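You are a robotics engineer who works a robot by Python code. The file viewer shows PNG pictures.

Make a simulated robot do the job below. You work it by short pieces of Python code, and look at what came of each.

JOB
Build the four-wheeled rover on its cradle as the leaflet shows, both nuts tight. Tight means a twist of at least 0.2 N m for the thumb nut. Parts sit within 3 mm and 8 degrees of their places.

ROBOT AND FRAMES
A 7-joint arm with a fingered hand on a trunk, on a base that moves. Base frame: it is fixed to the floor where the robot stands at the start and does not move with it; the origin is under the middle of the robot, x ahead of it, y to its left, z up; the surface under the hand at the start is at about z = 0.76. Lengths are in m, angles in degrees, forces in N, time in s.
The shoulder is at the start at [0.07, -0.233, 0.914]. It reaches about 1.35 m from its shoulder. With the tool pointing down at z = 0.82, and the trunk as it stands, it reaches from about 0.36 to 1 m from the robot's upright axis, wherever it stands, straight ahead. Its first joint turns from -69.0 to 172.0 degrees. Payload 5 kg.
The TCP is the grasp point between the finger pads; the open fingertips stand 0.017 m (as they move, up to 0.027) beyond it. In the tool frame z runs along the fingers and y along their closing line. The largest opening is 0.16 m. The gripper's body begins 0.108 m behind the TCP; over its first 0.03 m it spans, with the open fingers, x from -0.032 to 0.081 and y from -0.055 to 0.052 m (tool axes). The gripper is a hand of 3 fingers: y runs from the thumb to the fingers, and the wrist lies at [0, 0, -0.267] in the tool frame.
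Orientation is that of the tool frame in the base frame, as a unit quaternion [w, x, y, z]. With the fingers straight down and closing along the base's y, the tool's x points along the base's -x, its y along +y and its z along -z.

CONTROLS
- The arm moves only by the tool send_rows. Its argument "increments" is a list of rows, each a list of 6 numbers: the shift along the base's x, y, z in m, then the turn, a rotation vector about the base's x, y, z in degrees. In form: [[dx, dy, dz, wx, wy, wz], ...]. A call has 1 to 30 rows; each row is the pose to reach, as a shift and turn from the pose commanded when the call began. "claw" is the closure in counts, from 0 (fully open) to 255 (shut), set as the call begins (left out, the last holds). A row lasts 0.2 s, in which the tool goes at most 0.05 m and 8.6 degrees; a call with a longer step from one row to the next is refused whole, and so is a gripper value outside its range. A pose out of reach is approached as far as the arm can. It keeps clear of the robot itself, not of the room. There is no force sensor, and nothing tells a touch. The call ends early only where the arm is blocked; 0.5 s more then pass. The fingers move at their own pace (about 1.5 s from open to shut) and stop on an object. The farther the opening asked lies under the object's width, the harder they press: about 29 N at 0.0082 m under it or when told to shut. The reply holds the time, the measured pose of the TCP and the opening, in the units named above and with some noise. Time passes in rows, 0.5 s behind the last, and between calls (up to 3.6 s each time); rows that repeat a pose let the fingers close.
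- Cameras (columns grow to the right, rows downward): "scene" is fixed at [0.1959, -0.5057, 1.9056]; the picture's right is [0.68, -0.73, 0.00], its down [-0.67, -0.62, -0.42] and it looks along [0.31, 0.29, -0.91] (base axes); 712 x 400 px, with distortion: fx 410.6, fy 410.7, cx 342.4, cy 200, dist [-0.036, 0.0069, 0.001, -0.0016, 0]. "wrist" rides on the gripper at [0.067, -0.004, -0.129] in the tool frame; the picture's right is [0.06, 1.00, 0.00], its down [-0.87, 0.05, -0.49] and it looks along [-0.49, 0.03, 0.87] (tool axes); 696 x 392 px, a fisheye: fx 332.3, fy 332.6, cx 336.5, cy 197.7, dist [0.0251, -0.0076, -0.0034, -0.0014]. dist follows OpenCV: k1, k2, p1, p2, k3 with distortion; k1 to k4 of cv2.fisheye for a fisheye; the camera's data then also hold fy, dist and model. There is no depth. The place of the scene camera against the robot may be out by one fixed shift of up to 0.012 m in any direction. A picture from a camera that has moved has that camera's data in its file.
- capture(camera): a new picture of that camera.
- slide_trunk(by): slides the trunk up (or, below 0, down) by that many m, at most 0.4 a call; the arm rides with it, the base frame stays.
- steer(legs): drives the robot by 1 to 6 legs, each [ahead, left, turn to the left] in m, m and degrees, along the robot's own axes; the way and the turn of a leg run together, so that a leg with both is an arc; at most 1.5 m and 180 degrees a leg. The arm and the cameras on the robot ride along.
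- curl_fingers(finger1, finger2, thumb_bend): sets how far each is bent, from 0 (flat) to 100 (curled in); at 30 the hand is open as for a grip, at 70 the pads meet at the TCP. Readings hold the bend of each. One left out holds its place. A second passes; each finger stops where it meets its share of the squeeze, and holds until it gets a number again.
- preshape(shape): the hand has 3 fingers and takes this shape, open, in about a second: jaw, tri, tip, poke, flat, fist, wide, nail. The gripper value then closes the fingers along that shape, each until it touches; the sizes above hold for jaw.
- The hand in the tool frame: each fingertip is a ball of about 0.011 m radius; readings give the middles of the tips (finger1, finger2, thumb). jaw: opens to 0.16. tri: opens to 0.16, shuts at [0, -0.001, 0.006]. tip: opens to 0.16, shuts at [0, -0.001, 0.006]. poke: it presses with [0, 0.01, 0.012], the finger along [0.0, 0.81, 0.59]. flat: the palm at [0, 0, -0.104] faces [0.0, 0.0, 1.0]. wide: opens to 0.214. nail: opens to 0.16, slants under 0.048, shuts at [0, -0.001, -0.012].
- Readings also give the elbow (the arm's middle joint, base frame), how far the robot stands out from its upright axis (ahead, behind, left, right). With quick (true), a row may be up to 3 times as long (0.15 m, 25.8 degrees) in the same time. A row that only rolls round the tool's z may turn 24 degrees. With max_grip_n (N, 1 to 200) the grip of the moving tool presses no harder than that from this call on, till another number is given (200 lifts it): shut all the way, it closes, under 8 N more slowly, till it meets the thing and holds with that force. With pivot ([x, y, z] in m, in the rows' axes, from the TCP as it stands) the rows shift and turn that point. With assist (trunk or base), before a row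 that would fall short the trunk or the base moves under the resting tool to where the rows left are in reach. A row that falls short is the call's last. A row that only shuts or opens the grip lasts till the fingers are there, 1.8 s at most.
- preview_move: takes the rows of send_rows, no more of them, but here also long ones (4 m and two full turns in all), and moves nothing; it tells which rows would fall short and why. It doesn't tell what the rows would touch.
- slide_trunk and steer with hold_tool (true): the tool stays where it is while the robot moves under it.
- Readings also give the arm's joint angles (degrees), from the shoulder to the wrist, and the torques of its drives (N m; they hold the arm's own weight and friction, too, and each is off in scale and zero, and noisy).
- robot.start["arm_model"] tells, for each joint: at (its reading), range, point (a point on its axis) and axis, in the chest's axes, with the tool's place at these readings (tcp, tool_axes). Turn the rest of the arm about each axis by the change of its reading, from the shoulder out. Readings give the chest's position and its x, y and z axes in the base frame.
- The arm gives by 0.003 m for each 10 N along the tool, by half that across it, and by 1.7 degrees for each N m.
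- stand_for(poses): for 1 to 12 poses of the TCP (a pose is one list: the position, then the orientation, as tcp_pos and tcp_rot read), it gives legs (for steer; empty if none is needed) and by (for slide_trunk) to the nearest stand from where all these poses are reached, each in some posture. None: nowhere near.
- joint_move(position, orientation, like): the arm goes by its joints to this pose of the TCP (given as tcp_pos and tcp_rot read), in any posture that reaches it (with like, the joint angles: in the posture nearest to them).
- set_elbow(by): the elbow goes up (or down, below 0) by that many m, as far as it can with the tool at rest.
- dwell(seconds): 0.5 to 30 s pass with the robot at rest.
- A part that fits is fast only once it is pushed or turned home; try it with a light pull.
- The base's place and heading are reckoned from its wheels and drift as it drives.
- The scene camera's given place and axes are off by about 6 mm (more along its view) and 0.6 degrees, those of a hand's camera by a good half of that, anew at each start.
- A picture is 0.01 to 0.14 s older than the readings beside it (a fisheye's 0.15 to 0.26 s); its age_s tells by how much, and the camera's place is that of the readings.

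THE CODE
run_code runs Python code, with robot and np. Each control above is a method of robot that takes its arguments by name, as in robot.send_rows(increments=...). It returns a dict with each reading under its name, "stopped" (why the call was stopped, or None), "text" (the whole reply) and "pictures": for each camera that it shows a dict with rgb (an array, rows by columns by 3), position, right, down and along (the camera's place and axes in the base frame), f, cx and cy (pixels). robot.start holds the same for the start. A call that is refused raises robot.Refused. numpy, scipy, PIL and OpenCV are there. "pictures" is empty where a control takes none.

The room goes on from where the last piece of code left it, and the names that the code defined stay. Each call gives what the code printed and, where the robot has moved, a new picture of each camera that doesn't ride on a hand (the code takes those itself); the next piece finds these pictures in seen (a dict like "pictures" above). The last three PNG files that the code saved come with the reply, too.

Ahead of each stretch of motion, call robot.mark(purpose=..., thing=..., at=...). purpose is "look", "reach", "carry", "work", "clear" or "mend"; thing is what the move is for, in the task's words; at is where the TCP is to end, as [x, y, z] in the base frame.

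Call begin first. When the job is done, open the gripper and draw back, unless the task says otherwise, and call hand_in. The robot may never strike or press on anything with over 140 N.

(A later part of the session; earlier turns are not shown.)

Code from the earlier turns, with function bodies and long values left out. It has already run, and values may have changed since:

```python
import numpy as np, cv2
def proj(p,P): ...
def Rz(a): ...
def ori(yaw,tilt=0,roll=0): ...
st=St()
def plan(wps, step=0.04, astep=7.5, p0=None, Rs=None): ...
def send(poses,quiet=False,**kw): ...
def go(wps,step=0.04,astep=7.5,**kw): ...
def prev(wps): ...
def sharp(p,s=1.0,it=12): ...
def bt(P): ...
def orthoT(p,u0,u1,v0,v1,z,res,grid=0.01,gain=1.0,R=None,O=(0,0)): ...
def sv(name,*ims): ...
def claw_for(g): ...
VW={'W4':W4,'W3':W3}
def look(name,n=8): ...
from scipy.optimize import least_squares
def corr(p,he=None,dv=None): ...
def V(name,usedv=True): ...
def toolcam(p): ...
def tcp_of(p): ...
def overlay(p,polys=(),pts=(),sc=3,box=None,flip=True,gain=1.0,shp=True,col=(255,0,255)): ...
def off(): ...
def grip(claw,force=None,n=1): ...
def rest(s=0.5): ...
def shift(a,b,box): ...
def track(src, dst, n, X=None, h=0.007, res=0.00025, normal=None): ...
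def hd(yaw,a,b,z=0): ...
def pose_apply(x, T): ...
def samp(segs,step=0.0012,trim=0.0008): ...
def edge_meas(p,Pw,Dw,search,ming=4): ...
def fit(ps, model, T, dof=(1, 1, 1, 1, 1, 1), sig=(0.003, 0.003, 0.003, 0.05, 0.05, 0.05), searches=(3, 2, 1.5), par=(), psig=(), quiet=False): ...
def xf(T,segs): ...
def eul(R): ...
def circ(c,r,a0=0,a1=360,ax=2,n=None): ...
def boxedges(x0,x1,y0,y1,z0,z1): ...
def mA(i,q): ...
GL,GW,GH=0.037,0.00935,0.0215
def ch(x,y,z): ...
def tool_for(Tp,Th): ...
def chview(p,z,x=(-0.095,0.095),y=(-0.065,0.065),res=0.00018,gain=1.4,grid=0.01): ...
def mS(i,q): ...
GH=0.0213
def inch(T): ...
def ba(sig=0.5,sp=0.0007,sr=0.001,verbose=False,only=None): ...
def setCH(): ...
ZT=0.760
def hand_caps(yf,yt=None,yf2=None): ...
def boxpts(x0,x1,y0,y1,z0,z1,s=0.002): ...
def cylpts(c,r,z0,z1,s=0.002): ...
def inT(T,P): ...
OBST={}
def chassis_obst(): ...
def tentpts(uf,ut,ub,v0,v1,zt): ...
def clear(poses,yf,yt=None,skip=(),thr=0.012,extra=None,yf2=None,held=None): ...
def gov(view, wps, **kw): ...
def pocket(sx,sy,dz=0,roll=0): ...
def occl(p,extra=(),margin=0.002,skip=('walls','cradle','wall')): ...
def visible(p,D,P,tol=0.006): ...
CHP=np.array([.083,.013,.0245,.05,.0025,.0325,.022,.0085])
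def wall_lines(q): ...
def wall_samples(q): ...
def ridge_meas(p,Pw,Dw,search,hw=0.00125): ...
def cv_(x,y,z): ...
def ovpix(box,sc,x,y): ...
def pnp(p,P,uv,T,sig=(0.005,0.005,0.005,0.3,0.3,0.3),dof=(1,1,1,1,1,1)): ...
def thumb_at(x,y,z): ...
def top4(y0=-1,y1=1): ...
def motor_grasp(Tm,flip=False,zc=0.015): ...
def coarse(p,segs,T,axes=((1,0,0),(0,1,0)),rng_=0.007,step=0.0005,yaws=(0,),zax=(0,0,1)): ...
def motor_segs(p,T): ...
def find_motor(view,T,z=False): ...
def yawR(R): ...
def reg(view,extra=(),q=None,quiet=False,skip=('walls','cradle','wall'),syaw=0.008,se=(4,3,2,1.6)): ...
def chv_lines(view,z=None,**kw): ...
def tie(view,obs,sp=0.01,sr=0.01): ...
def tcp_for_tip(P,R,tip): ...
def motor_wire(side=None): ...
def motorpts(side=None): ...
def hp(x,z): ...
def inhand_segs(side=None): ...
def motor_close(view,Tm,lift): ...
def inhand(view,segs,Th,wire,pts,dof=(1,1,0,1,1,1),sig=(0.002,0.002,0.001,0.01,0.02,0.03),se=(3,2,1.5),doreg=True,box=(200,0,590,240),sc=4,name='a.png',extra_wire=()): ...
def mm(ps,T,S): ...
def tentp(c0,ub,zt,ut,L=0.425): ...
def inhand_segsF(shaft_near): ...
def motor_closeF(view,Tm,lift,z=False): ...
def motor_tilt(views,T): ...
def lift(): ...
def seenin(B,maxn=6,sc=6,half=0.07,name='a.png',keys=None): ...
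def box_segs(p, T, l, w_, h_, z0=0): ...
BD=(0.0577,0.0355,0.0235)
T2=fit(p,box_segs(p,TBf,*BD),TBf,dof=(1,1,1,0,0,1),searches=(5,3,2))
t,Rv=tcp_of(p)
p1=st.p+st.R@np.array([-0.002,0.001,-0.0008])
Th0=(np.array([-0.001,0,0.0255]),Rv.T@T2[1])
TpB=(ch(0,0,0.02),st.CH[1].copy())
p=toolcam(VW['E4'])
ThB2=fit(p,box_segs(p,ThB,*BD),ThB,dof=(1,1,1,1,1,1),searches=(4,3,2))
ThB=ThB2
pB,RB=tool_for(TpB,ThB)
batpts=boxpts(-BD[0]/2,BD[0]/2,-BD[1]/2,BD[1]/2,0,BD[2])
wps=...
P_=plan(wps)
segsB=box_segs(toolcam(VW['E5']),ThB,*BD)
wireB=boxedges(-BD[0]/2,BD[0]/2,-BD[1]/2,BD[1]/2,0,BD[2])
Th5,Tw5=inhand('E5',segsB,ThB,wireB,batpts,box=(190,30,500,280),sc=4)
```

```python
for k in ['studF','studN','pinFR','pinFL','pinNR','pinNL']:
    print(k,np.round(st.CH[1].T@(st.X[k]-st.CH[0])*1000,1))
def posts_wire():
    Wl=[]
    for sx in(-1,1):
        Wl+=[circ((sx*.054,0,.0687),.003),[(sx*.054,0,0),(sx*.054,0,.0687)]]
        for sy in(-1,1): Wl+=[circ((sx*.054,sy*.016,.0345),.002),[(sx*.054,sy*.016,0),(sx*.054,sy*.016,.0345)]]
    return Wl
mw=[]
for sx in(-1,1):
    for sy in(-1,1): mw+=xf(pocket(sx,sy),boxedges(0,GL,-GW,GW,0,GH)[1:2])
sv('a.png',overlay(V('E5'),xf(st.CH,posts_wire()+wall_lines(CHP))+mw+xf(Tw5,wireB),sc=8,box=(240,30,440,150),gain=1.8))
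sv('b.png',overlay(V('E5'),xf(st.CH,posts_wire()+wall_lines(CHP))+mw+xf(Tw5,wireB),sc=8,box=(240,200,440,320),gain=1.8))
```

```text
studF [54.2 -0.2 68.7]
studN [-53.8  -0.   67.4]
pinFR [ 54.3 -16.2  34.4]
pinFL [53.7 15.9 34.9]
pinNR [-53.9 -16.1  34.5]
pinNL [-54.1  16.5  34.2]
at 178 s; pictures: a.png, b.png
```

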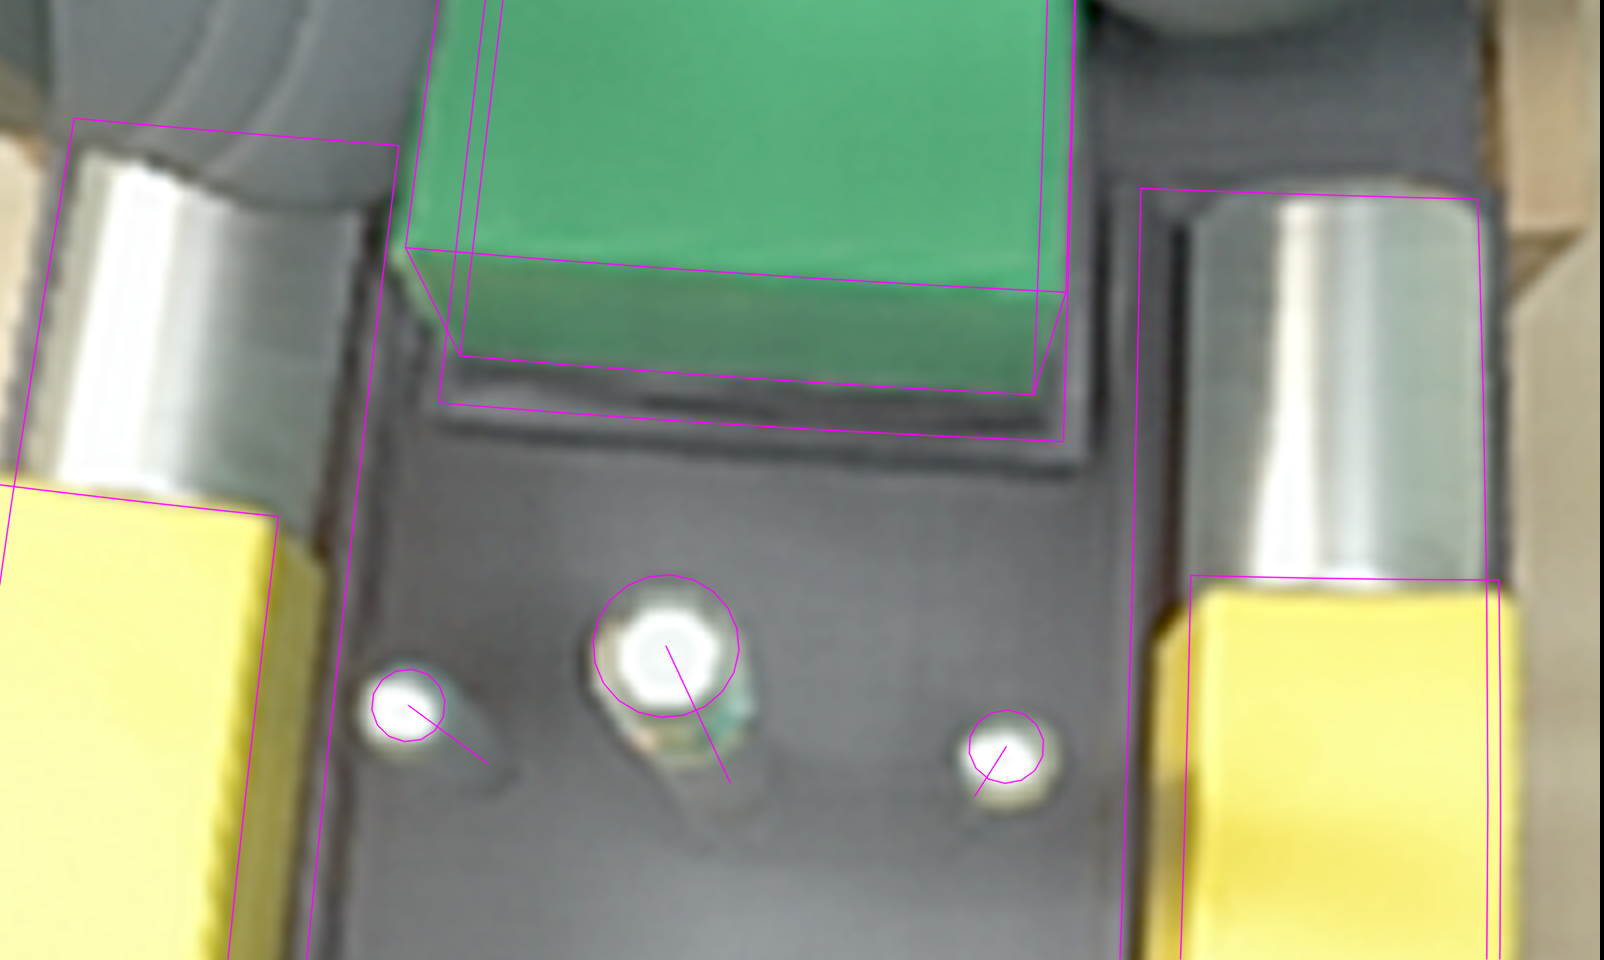

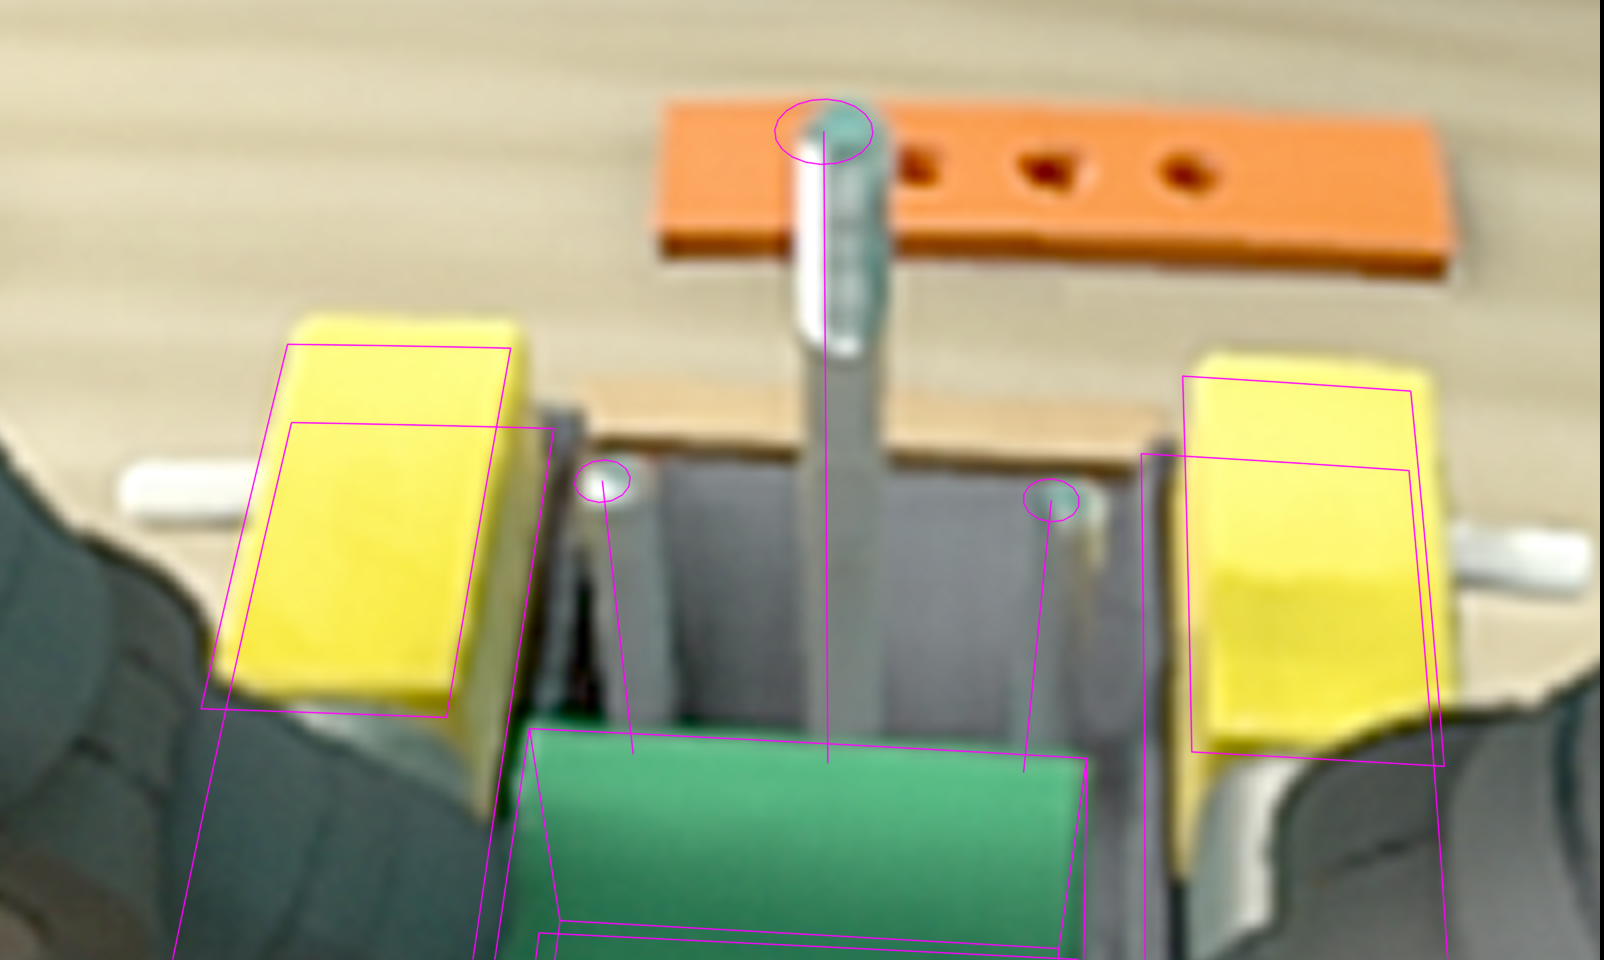

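```python
LM={'studF':(54,0,68.5),'studN':(-54,0,68.5),'pinFR':(54,-16,34.5),'pinFL':(54,16,34.5),'pinNR':(-54,-16,34.5),'pinNL':(-54,16,34.5)}
def regp(view,obs,syaw=0.008,spos=0.0015,sang=0.002,spx=0.4):
    Pw=np.array([inT(st.CH,np.array(LM[k] if isinstance(k,str) else k,float)[None]/1000)[0] for k,_ in obs]);U=np.array([u for _,u in obs],float)
    st.dv[view]=np.zeros(6);pos=V(view)['position'];c=st.CH[0]
    def DV(x):
        Rr=Rz(np.degrees(x[6]));return np.r_[x[:3]+Rr@(pos-c)-(pos-c),x[3:6]+[0,0,x[6]]]
    sg=np.array([spos]*3+[sang]*3+[syaw])
    res=lambda x: np.r_[((proj(corr(VW[view],None,DV(x)),Pw).reshape(-1,2)-U)/spx).ravel(),x/sg]
    x=least_squares(res,np.zeros(7),x_scale=sg).x;st.dv[view]=DV(x)
    print(' regp',view,'res',np.round(res(x)[:-7]*spx,1).tolist(),'dv',np.round(st.CH[1].T@x[:3]*1000,1),np.round(np.degrees(x[3:]),2))
bA=(240,30,440,150);bB=(240,200,440,320)
regp('E5',[('studN',ovpix(bA,8,666,655)),('pinNL',ovpix(bA,8,402,712)),('pinNR',ovpix(bA,8,1005,761)),('studF',ovpix(bB,8,843,128)),('pinFL',ovpix(bB,8,616,480)),('pinFR',ovpix(bB,8,1072,500))])
Th5,Tw5=inhand('E5',segsB,ThB,wireB,batpts,box=(240,30,440,320),sc=4,doreg=False,extra_wire=xf(st.CH,posts_wire())+mw)
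```

```text
regp E5 res [0.3, -0.3, -0.3, 0.1, -0.2, 0.2, -0.1, -0.1, -0.2, 0.3, 0.3, -0.1] dv [ 0.2  0.4 -1. ] [-0.01 -0.06  0.01  0.09]
 view 0 n 176 / 221 med|e| 0.2 per edge [0.0, 0.0, 0.2, -0.0, -0.3, -0.1, 1.5]
 sd [0.05 0.1  4.53 2.43 1.73] par []
 in hand [-0.6  0.9 25. ] turned [-0.28  0.25 -0.52]
 part in chassis (array([-0.9,  0.5, 16.8]), array([0.28, 0.42, 0.37])) tcp [-1.3 -0.4 41.8]
at 178 s; pictures: a.png
```

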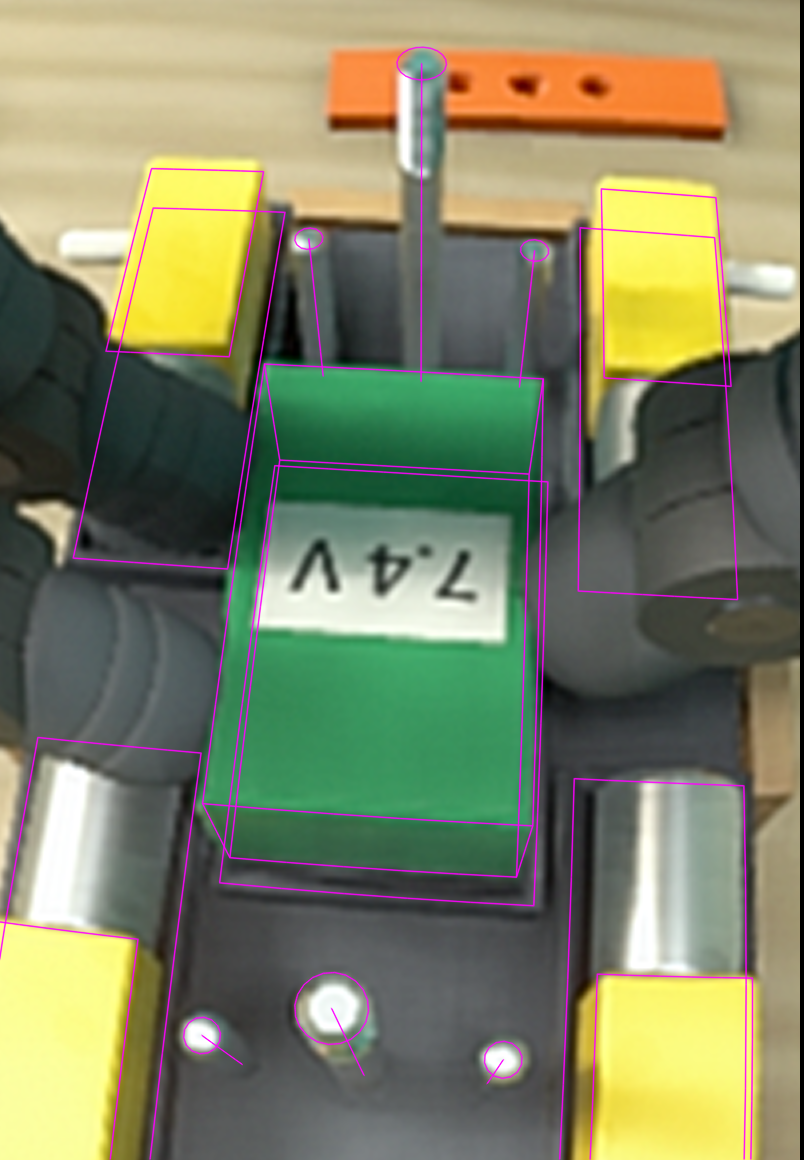

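```python
p0=st.p.copy(); Rn=Rz(-0.35)@st.R
go([(p0+cv_(1.0,-0.5,-3.5),Rn,0.004),(p0+cv_(1.0,-0.5,-7.5),None,0.002)])
rest(); look('E6'); st.dv['E6']=st.dv['E5'].copy()
sv('a.png',overlay(V('E6'),xf(st.CH,posts_wire()+wall_lines(CHP)),sc=8,box=bA,gain=1.8))
sv('b.png',overlay(V('E6'),xf(st.CH,posts_wire()+wall_lines(CHP)),sc=8,box=(240,215,440,335),gain=1.8))
```

```text
t 178.5 tcp [0.3552, -0.0383, 0.838] err mm [ 0.9 -1.1 -0.2] deg [-0.1  0.1 -0.1] gap 0.0342 stopped None
at 179 s; pictures: scene, a.png, b.png
```

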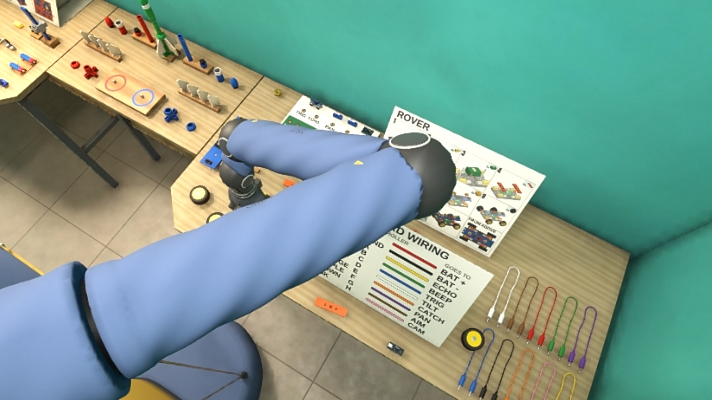

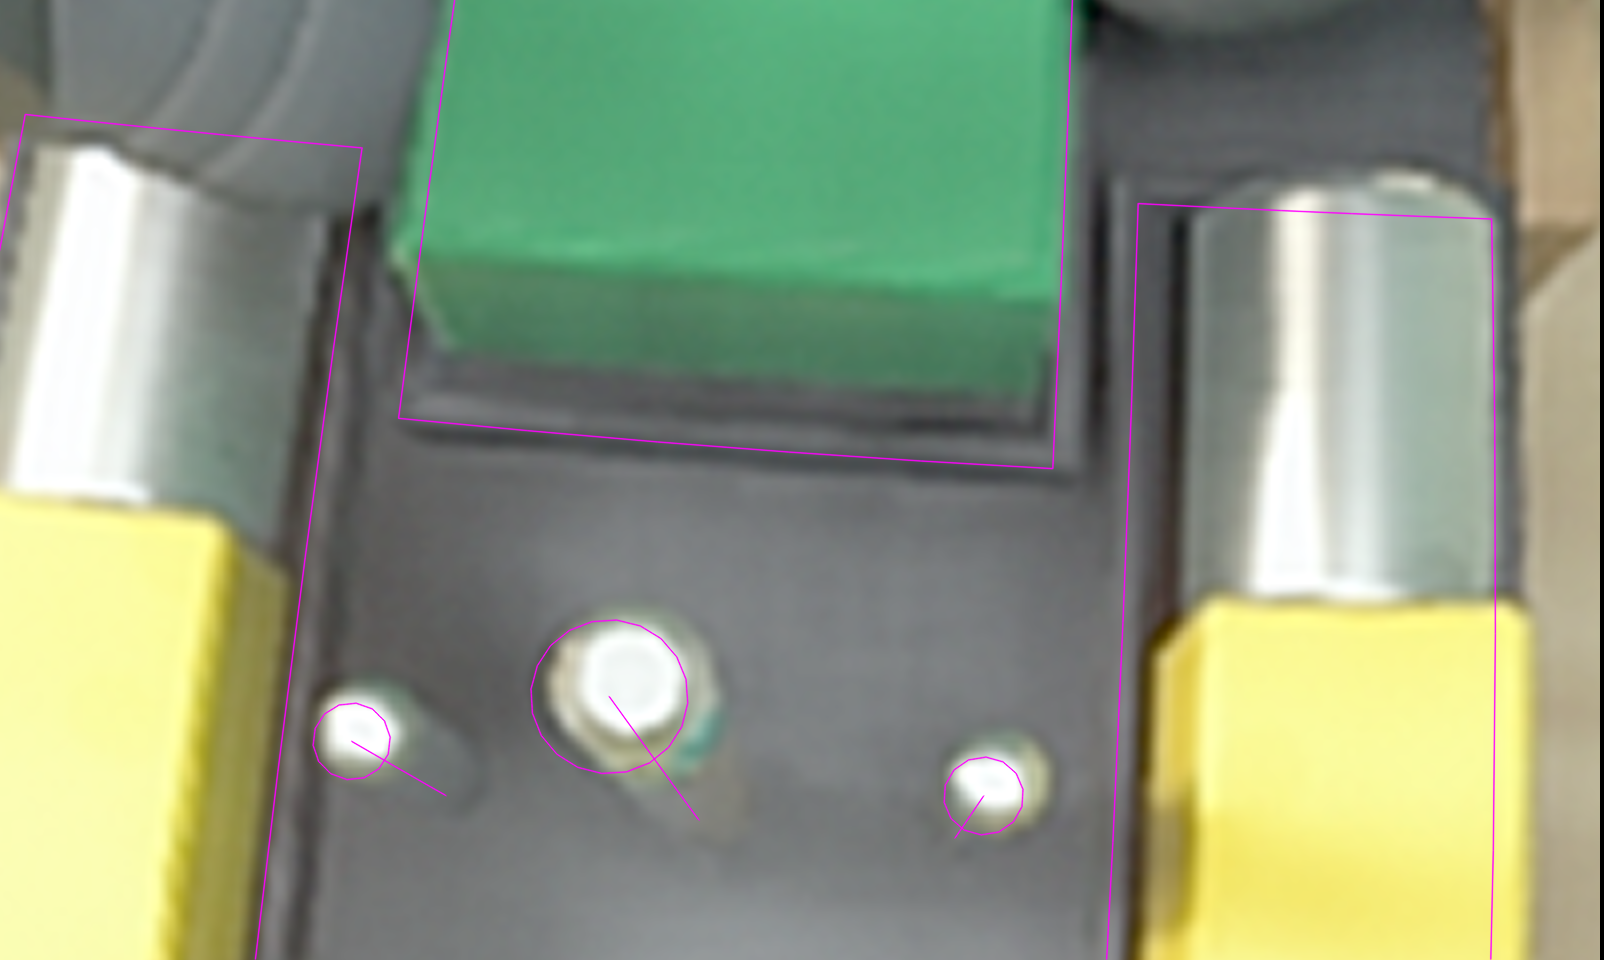

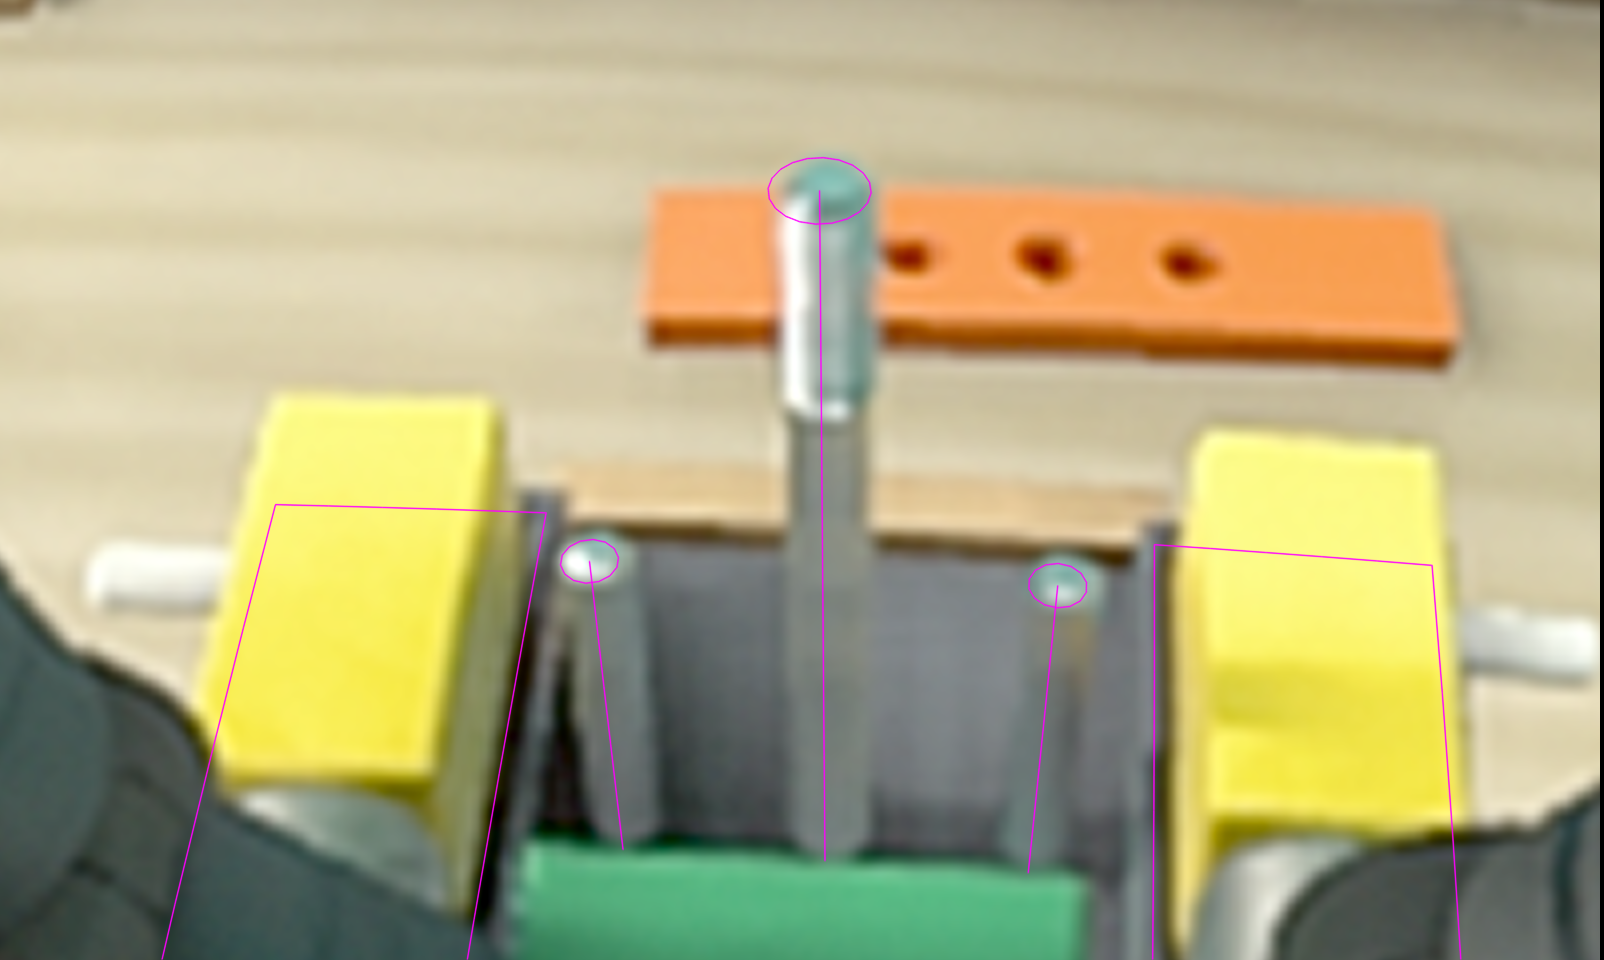

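```python
bB=(240,215,440,335)
regp('E6',[('studN',ovpix(bA,8,630,679)),('pinNL',ovpix(bA,8,358,727)),('pinNR',ovpix(bA,8,994,784)),('studF',ovpix(bB,8,827,186)),('pinFL',ovpix(bB,8,598,561)),('pinFR',ovpix(bB,8,1065,583))])
Th6,Tw6=inhand('E6',segsB,ThB,wireB,batpts,box=bA,sc=8,doreg=False,extra_wire=xf(st.CH,posts_wire()))
clear(tcp_of(V('E6')),0.0272,0.0262)
```

```text
regp E6 res [0.6, -0.1, -0.7, -0.2, 0.0, 0.2, -0.2, -0.5, 0.1, 0.5, 0.1, 0.2] dv [-0.6  0.9 -0.6] [-0.04 -0.09  0.01  0.07]
 view 0 n 159 / 221 med|e| 0.24 per edge [0.1, -0.1, 0.1, 0.0, -0.1, -0.4, -0.1]
 sd [0.05 0.12 5.33 2.43 2.15] par []
 in hand [-0.6  0.8 25. ] turned [-0.14  0.18 -0.42]
 part in chassis (array([ 0.9, -0.5, 10.5]), array([0.13, 0.37, 0.35])) tcp [ 0.5 -1.2 35.5]
  clear: {'walls': (10.3, 'f2tip', 0), 'motNR': (8.6, 'thtip', 0), 'motFL': (-0.1, 'f2tip', 0), 'motNL': (1.2, 'f1tip', 0), 'motFR': (8.1, 'thtip', 0)} of 1
at 179 s; pictures: a.png
```

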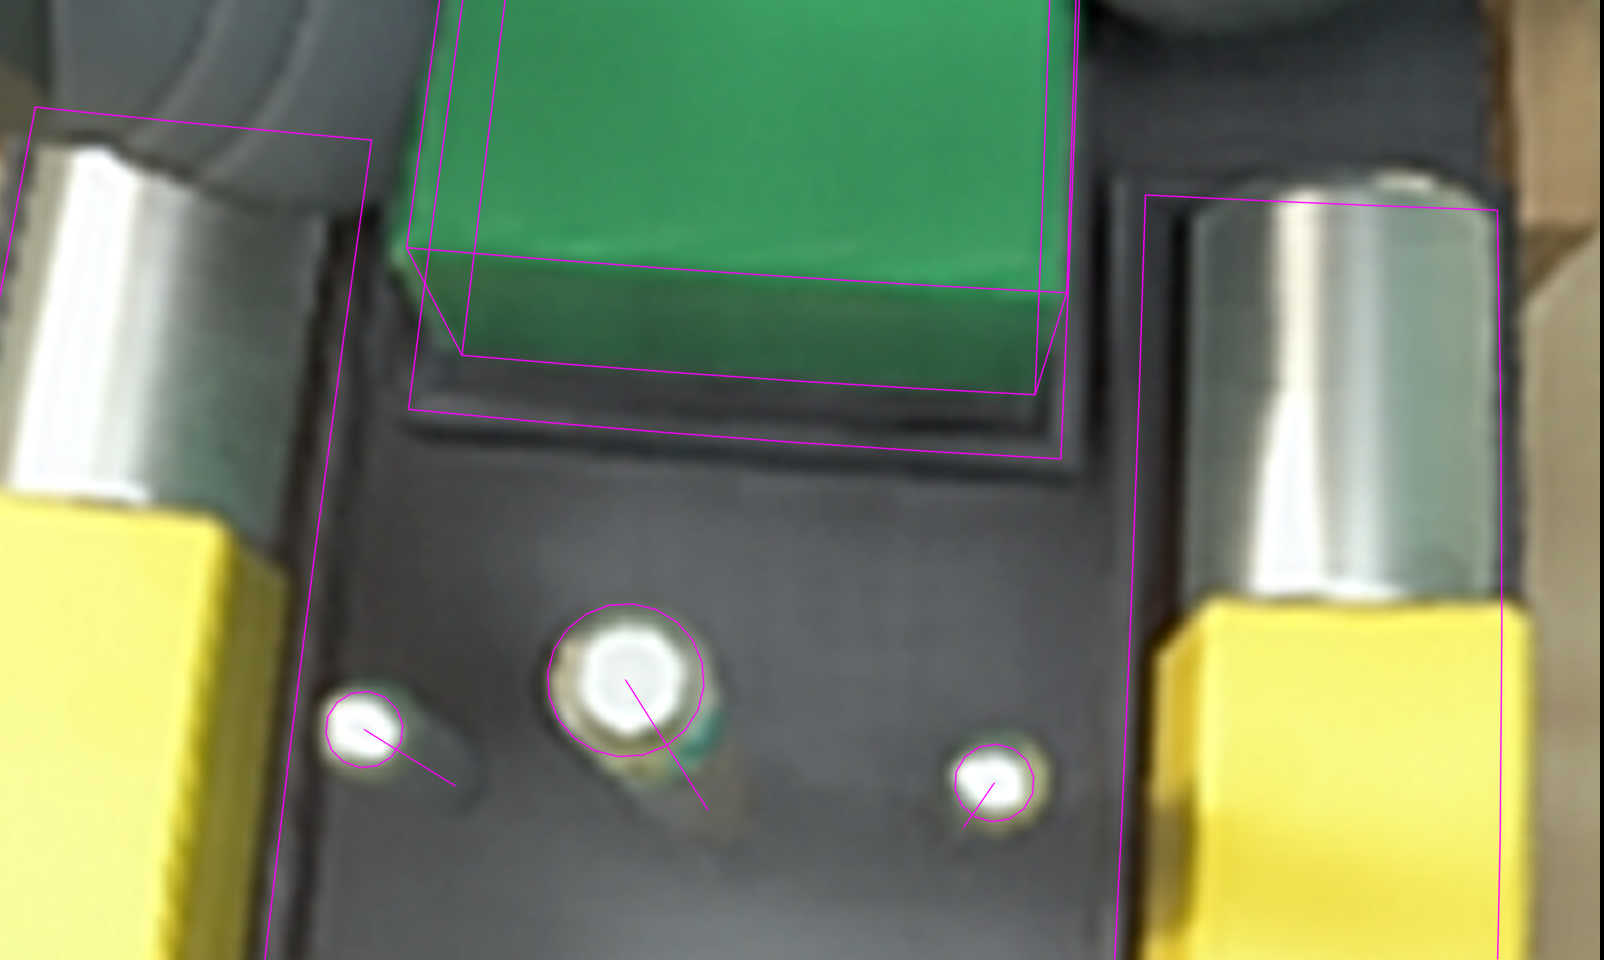

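```python
go([(st.p+cv_(-0.9,0.45,0),Rz(-0.2)@st.R,0.002)])
rest(); look('E7'); st.dv['E7']=st.dv['E6'].copy()
sv('a.png',overlay(V('E7'),xf(st.CH,posts_wire()+wall_lines(CHP)),sc=8,box=bA,gain=1.8))
```

```text
t 179.5 tcp [0.3541, -0.0369, 0.8366] err mm [ 0.8  0.1 -1.6] deg [ 0.2  0.2 -0.3] gap 0.0342 stopped None
at 180 s; pictures: scene, a.png
```

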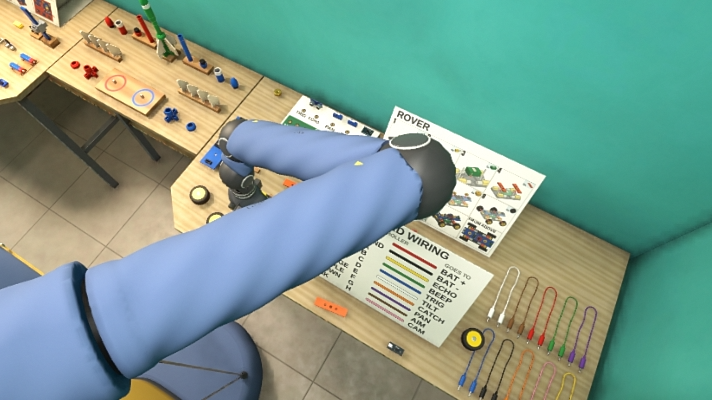

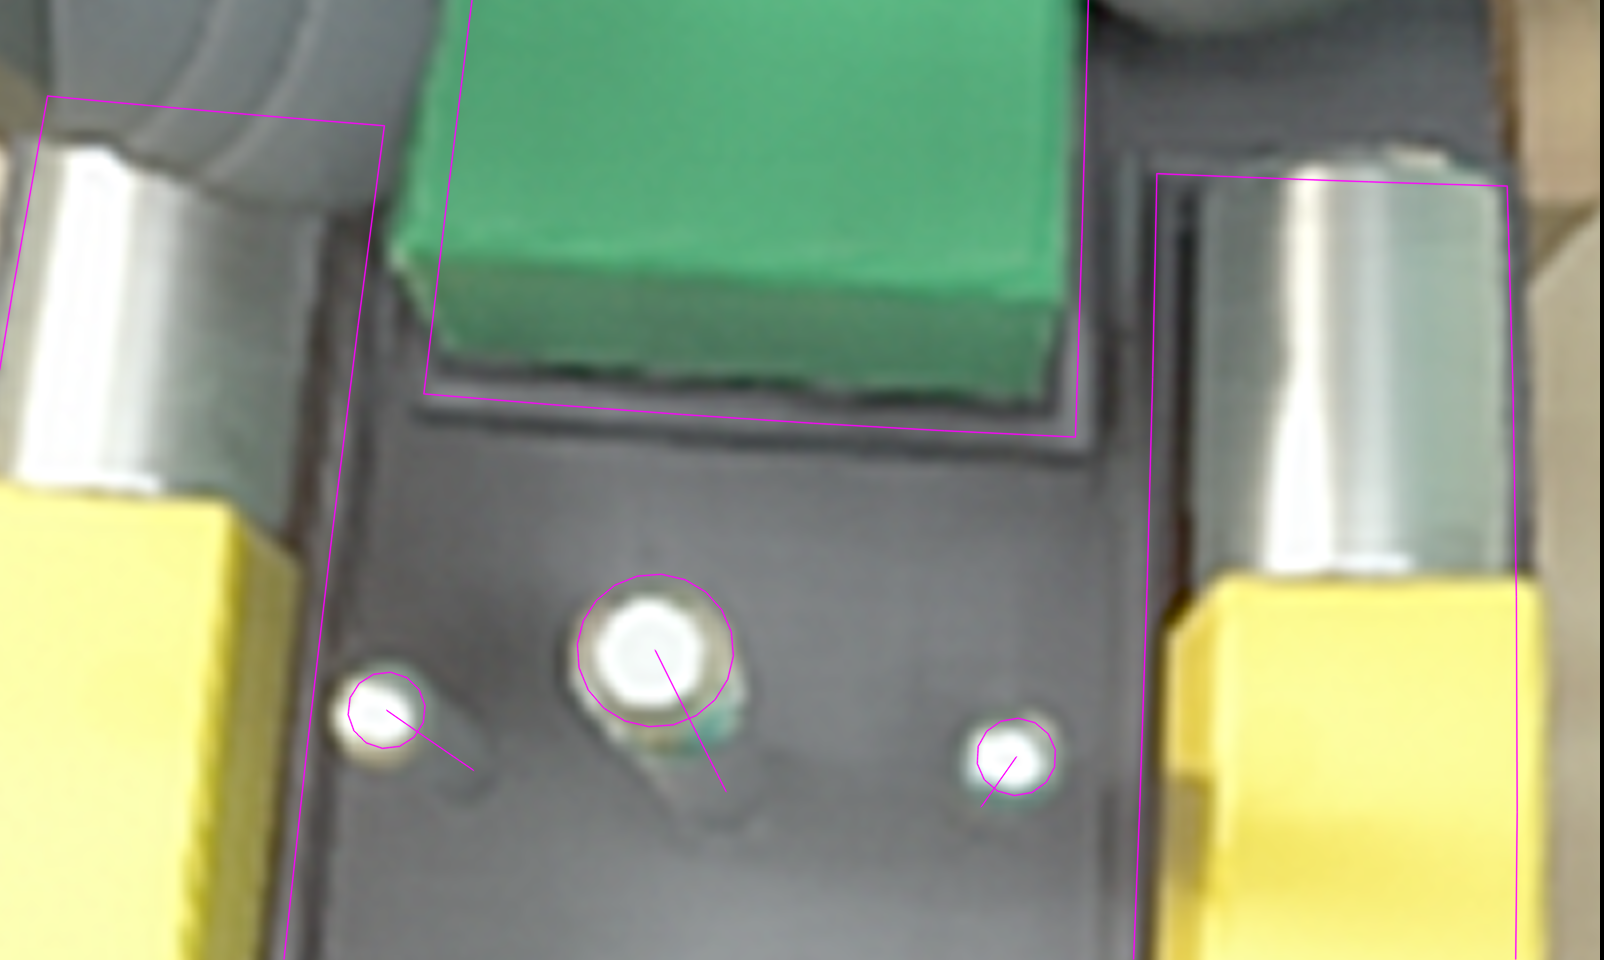

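```python
robot.mark(purpose="clear",thing="battery",at=list(st.p+[0,0,0.06]))
grip(claw_for(0.042))
rest(); look('E8'); st.dv['E8']=st.dv['E6'].copy(); p=V('E8')
T0=(ch(0,0,0),st.CH[1].copy())
Tb=fit(p,box_segs(p,T0,*BD)[:0]+boxedges(-BD[0]/2,BD[0]/2,-BD[1]/2,BD[1]/2,0,BD[2])[1:2],T0,dof=(1,1,1,0,0,1),searches=(4,3,2)) if False else None
top=[[(-BD[0]/2,-BD[1]/2,BD[2]),(-BD[0]/2,BD[1]/2,BD[2])],[(BD[0]/2,-BD[1]/2,BD[2]),(BD[0]/2,BD[1]/2,BD[2])],[(-BD[0]/2,-BD[1]/2,BD[2]),(BD[0]/2,-BD[1]/2,BD[2])],[(-BD[0]/2,BD[1]/2,BD[2]),(BD[0]/2,BD[1]/2,BD[2])]]
Tb=fit(p,top,T0,dof=(1,1,1,0,0,1),searches=(4,3,2)); print(inch(Tb))
sv('a.png',overlay(p,xf(st.CH,posts_wire()+wall_lines(CHP))+xf(T0,top),sc=5,box=(220,50,460,260),gain=1.6))
```

```text
t 181.3 tcp [0.3551, -0.039, 0.8368] err mm [ 1.8 -2.  -1.4] deg [ 0.2  0.2 -0.2] gap 0.0403 stopped None
   tips [[0.0153, 0.0314, 0.0063], [-0.0149, 0.03, 0.0059], [-0.0002, -0.0296, 0.0043]] bend [60.0, 60.0, 61.0]
 view 0 n 134 / 154 med|e| 0.27 per edge [0.0, 0.0, 0.1, 0.0]
 sd [0.08 0.05 0.18 2.3 ] par []
(array([-0.6,  0.1,  4.2]), array([0.  , 0.  , 0.44]))
at 182 s; pictures: scene, a.png
```

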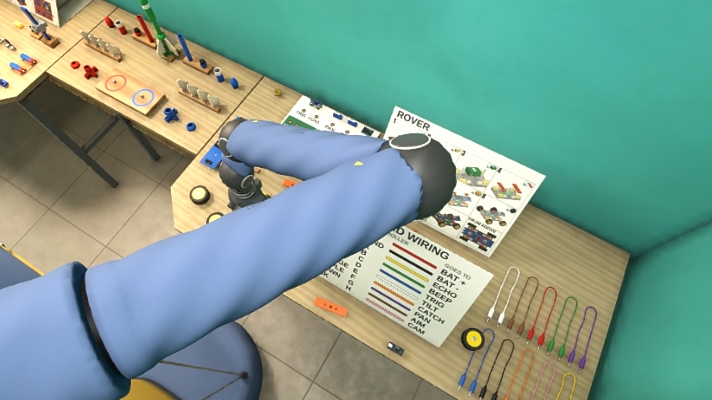

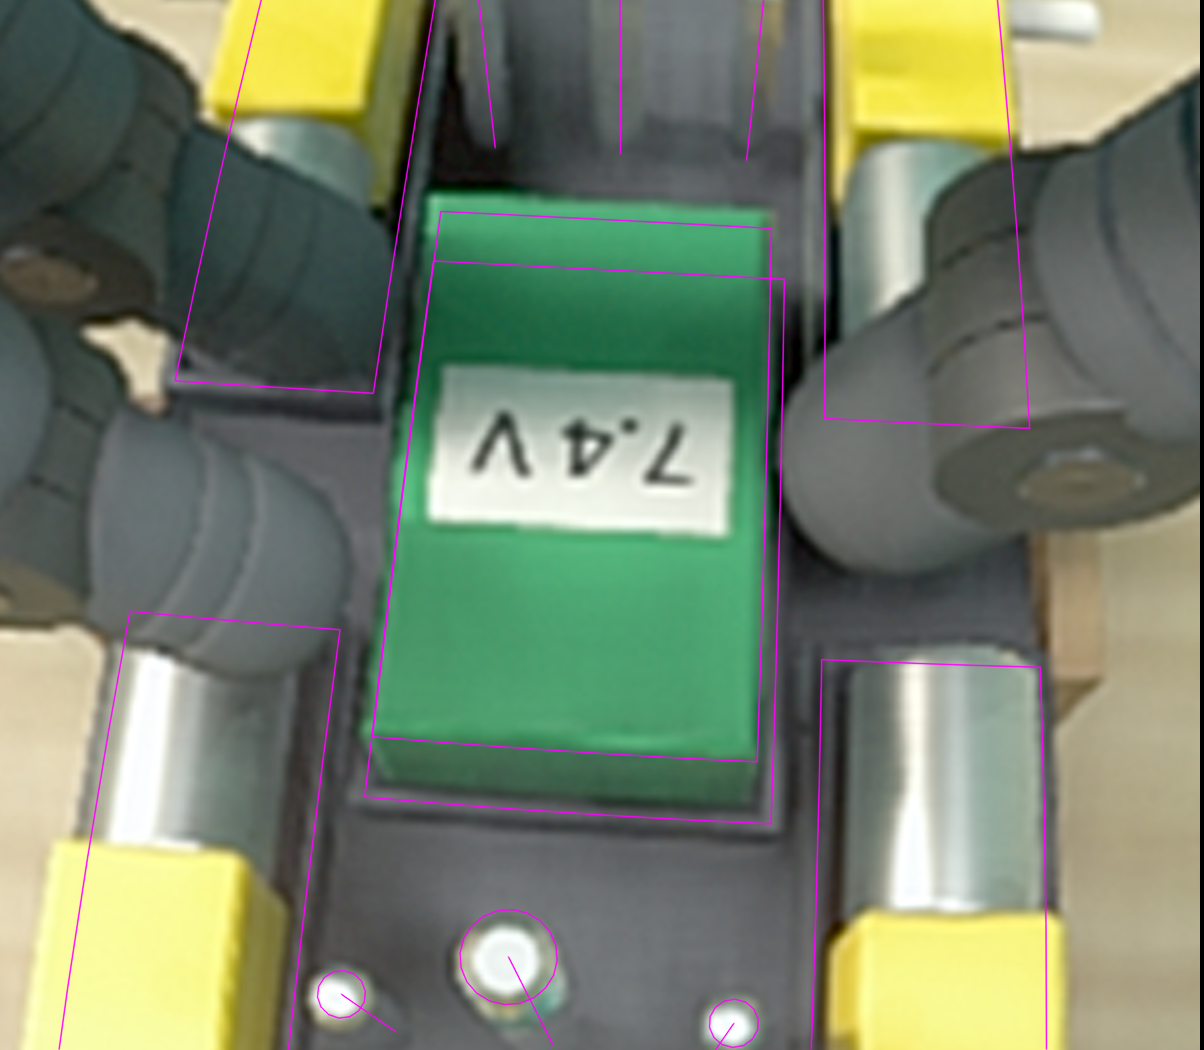

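```python
def rect(x0,x1,y0,y1,z): 
    c=[(x0,y0,z),(x1,y0,z),(x1,y1,z),(x0,y1,z)];return [[c[i],c[(i+1)%4]] for i in range(4)]
def batmodel(q): return rect(-q[0]/2,q[0]/2,-q[1]/2,q[1]/2,BD[2])+rect(q[4]-q[2]/2,q[4]+q[2]/2,q[5]-q[3]/2,q[5]+q[3]/2,BD[2]+0.0003)
p7=toolcam(VW['E7'])
T7,qB=fit(p7,lambda i,q:batmodel(q),Th6,dof=(1,1,0,1,1,1),sig=(.002,.002,.002,.005,.005,.02),par=(.0577,.0355,.0168,.030,0,0),psig=(.002,)*6,searches=(4,2,1.5))
print(np.round(T7[0]*1000,1),eul(T7[1]@Th6[1].T))
p8=toolcam(VW['E8'])
T8=fit(p8,batmodel(qB),(T7[0]+[0,0,0.007],T7[1]),sig=(.003,.003,.006,.15,.15,.05),searches=(4,3,2,1.5))
print(np.round(T8[0]*1000,1),eul(T8[1]@T7[1].T))
t,Rv=tcp_of(V('E8')); print(inch((t+Rv@T8[0],Rv@T8[1])))
t,Rv=tcp_of(V('E7')); print(inch((t+Rv@T7[0],Rv@T7[1])))
sv('a.png',overlay(p7,xf(T7,batmodel(qB)),sc=7,box=(280,75,400,240),gain=1.4),overlay(p8,xf(T8,batmodel(qB)),sc=7,box=(280,75,400,240),gain=1.4))
```

```text
view 0 n 189 / 232 med|e| 0.15 per edge [-0.0, 0.0, 0.0, -0.0, 0.0, 0.0, -0.0, 0.0]
 sd [0.09 0.1  4.16 4.81 1.95 0.16 0.08 0.09 0.09 0.06 0.06] par [57.87 35.41 16.43 28.54  0.38  0.3 ]
[-0.7  0.9 25. ] [-0.12  0.02 -0.05]
 view 0 n 199 / 226 med|e| 0.24 per edge [0.1, 0.0, -0.2, -0.0, -0.2, -0.0, 0.3, 0.0]
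 sd [0.2  0.19 0.25 8.43 4.55 2.57] par []
[-0.7  1.6 32.1] [-1.54 -0.52 -0.91]
(array([-0.4,  0.8,  3.8]), array([ 1.83, -0.12,  0.81]))
(array([-0.3,  0.2, 10.5]), array([ 0.27,  0.4 , -0.08]))
at 182 s; pictures: a.png
```

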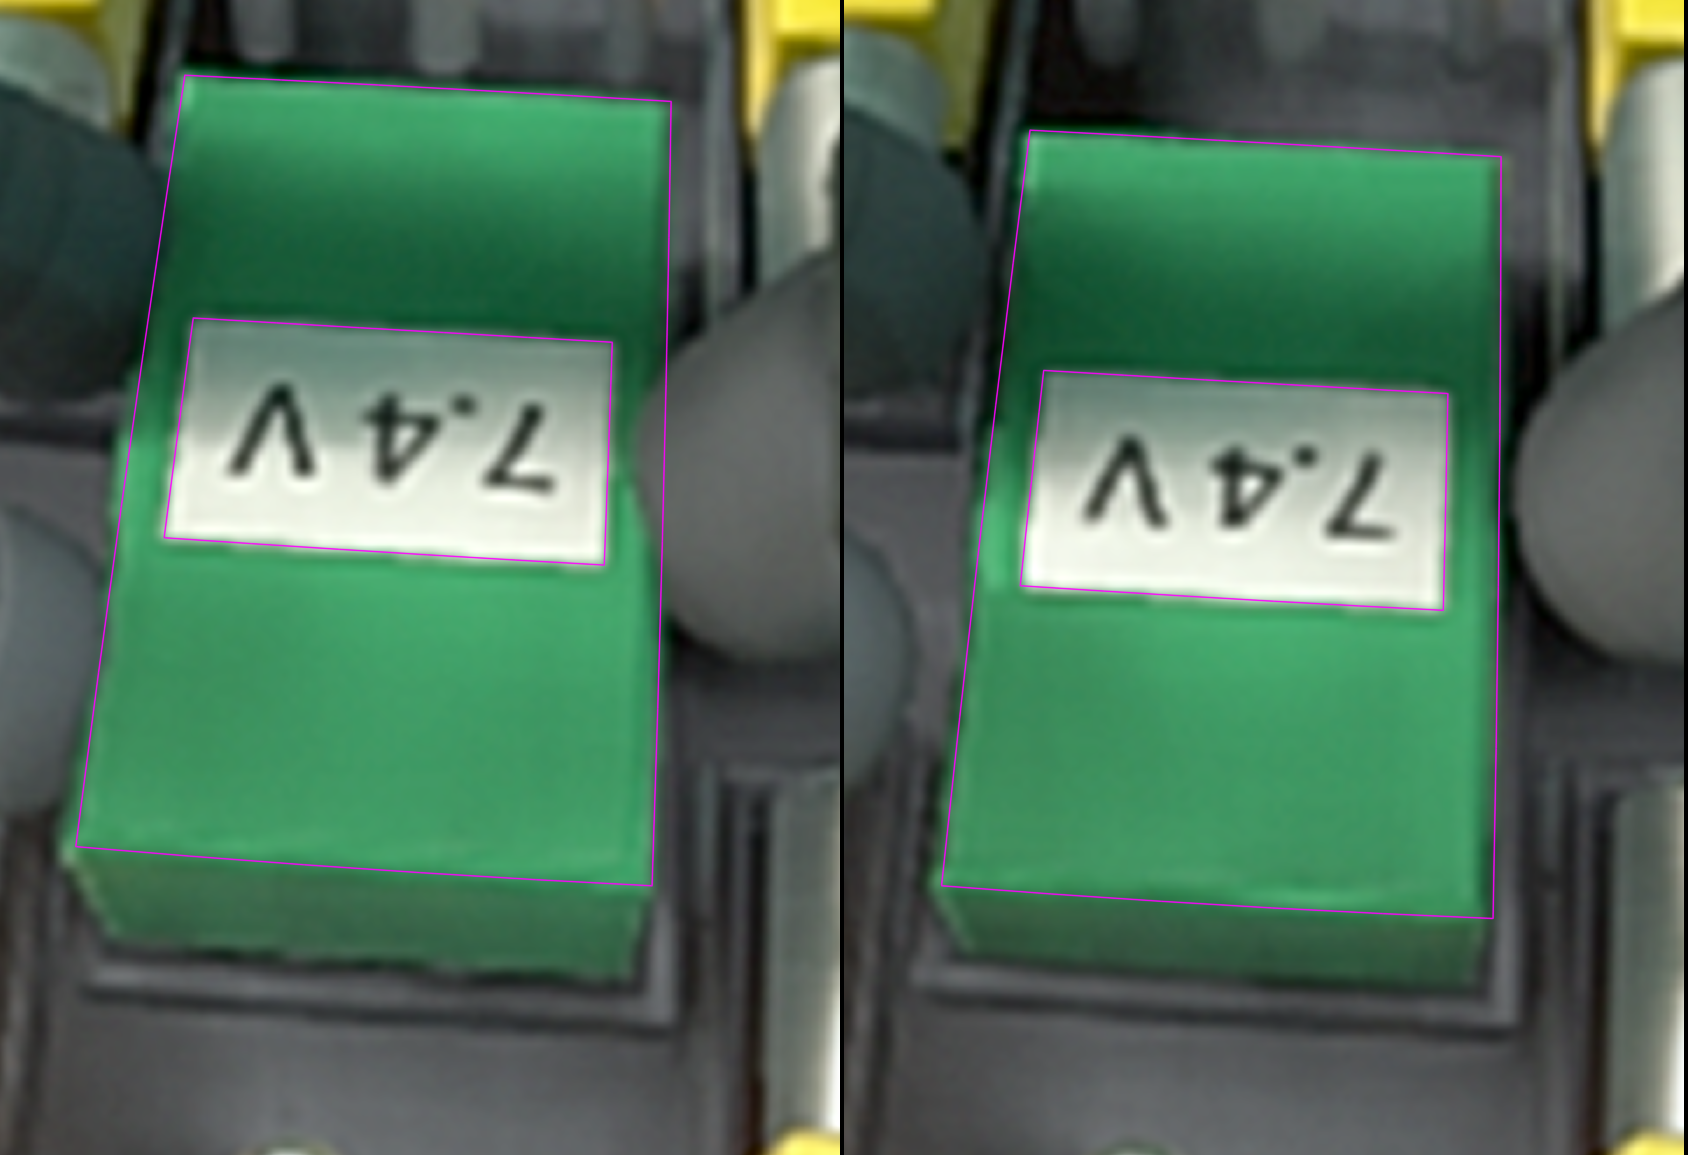

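```python
OBST['battery']=inT((ch(0,0,0.0037),st.CH[1]),batpts)
print([k for k in st.X])
c=np.r_[bt(np.array([0.51,-0.11,0]))[:2],ZT] if True else None
print(c)
seenin(c,4,half=0.08)
pv=[V(k) for k in ('C8','E7')]
sv('b.png',orthoT(sharp(pv[0],0.9,8),0.46,0.60,-0.19,-0.04,ZT+0.005,0.0002,gain=1.2),orthoT(sharp(pv[1],0.9,8),0.46,0.60,-0.19,-0.04,ZT+0.005,0.0002,gain=1.2))
```

```text
['CATCH', 'AIM', 'BEEP', 'H', 'G', 'F', 'E', 'cardBL', 'barRN', 'barRF', 'buz', 'studF', 'pinFR', 'studN', 'pinNR', 'pinNL', 'pinFL']
[ 0.52166755 -0.00793508  0.76      ]
[('A7', np.float64(0.19), [449.0, 192.0]), ('A4', np.float64(0.2), [451.0, 200.0]), ('A5', np.float64(0.2), [451.0, 199.0]), ('A6', np.float64(0.2), [451.0, 198.0]), ('A3', np.float64(0.22), [439.0, 173.0]), ('A8', np.float64(0.23), [437.0, 158.0]), ('B5', np.float64(0.23), [157.0, 60.0]), ('B4', np.float64(0.24), [161.0, 59.0]), ('C7', np.float64(0.25), [520.0, 100.0]), ('C9', np.float64(0.25), [521.0, 101.0]), ('C6b', np.float64(0.25), [520.0, 101.0]), ('C6', np.float64(0.25), [520.0, 101.0]), ('C8', np.float64(0.25), [520.0, 100.0]), ('C5', np.float64(0.25), [519.0, 103.0])]
at 182 s; pictures: a.png, b.png
```

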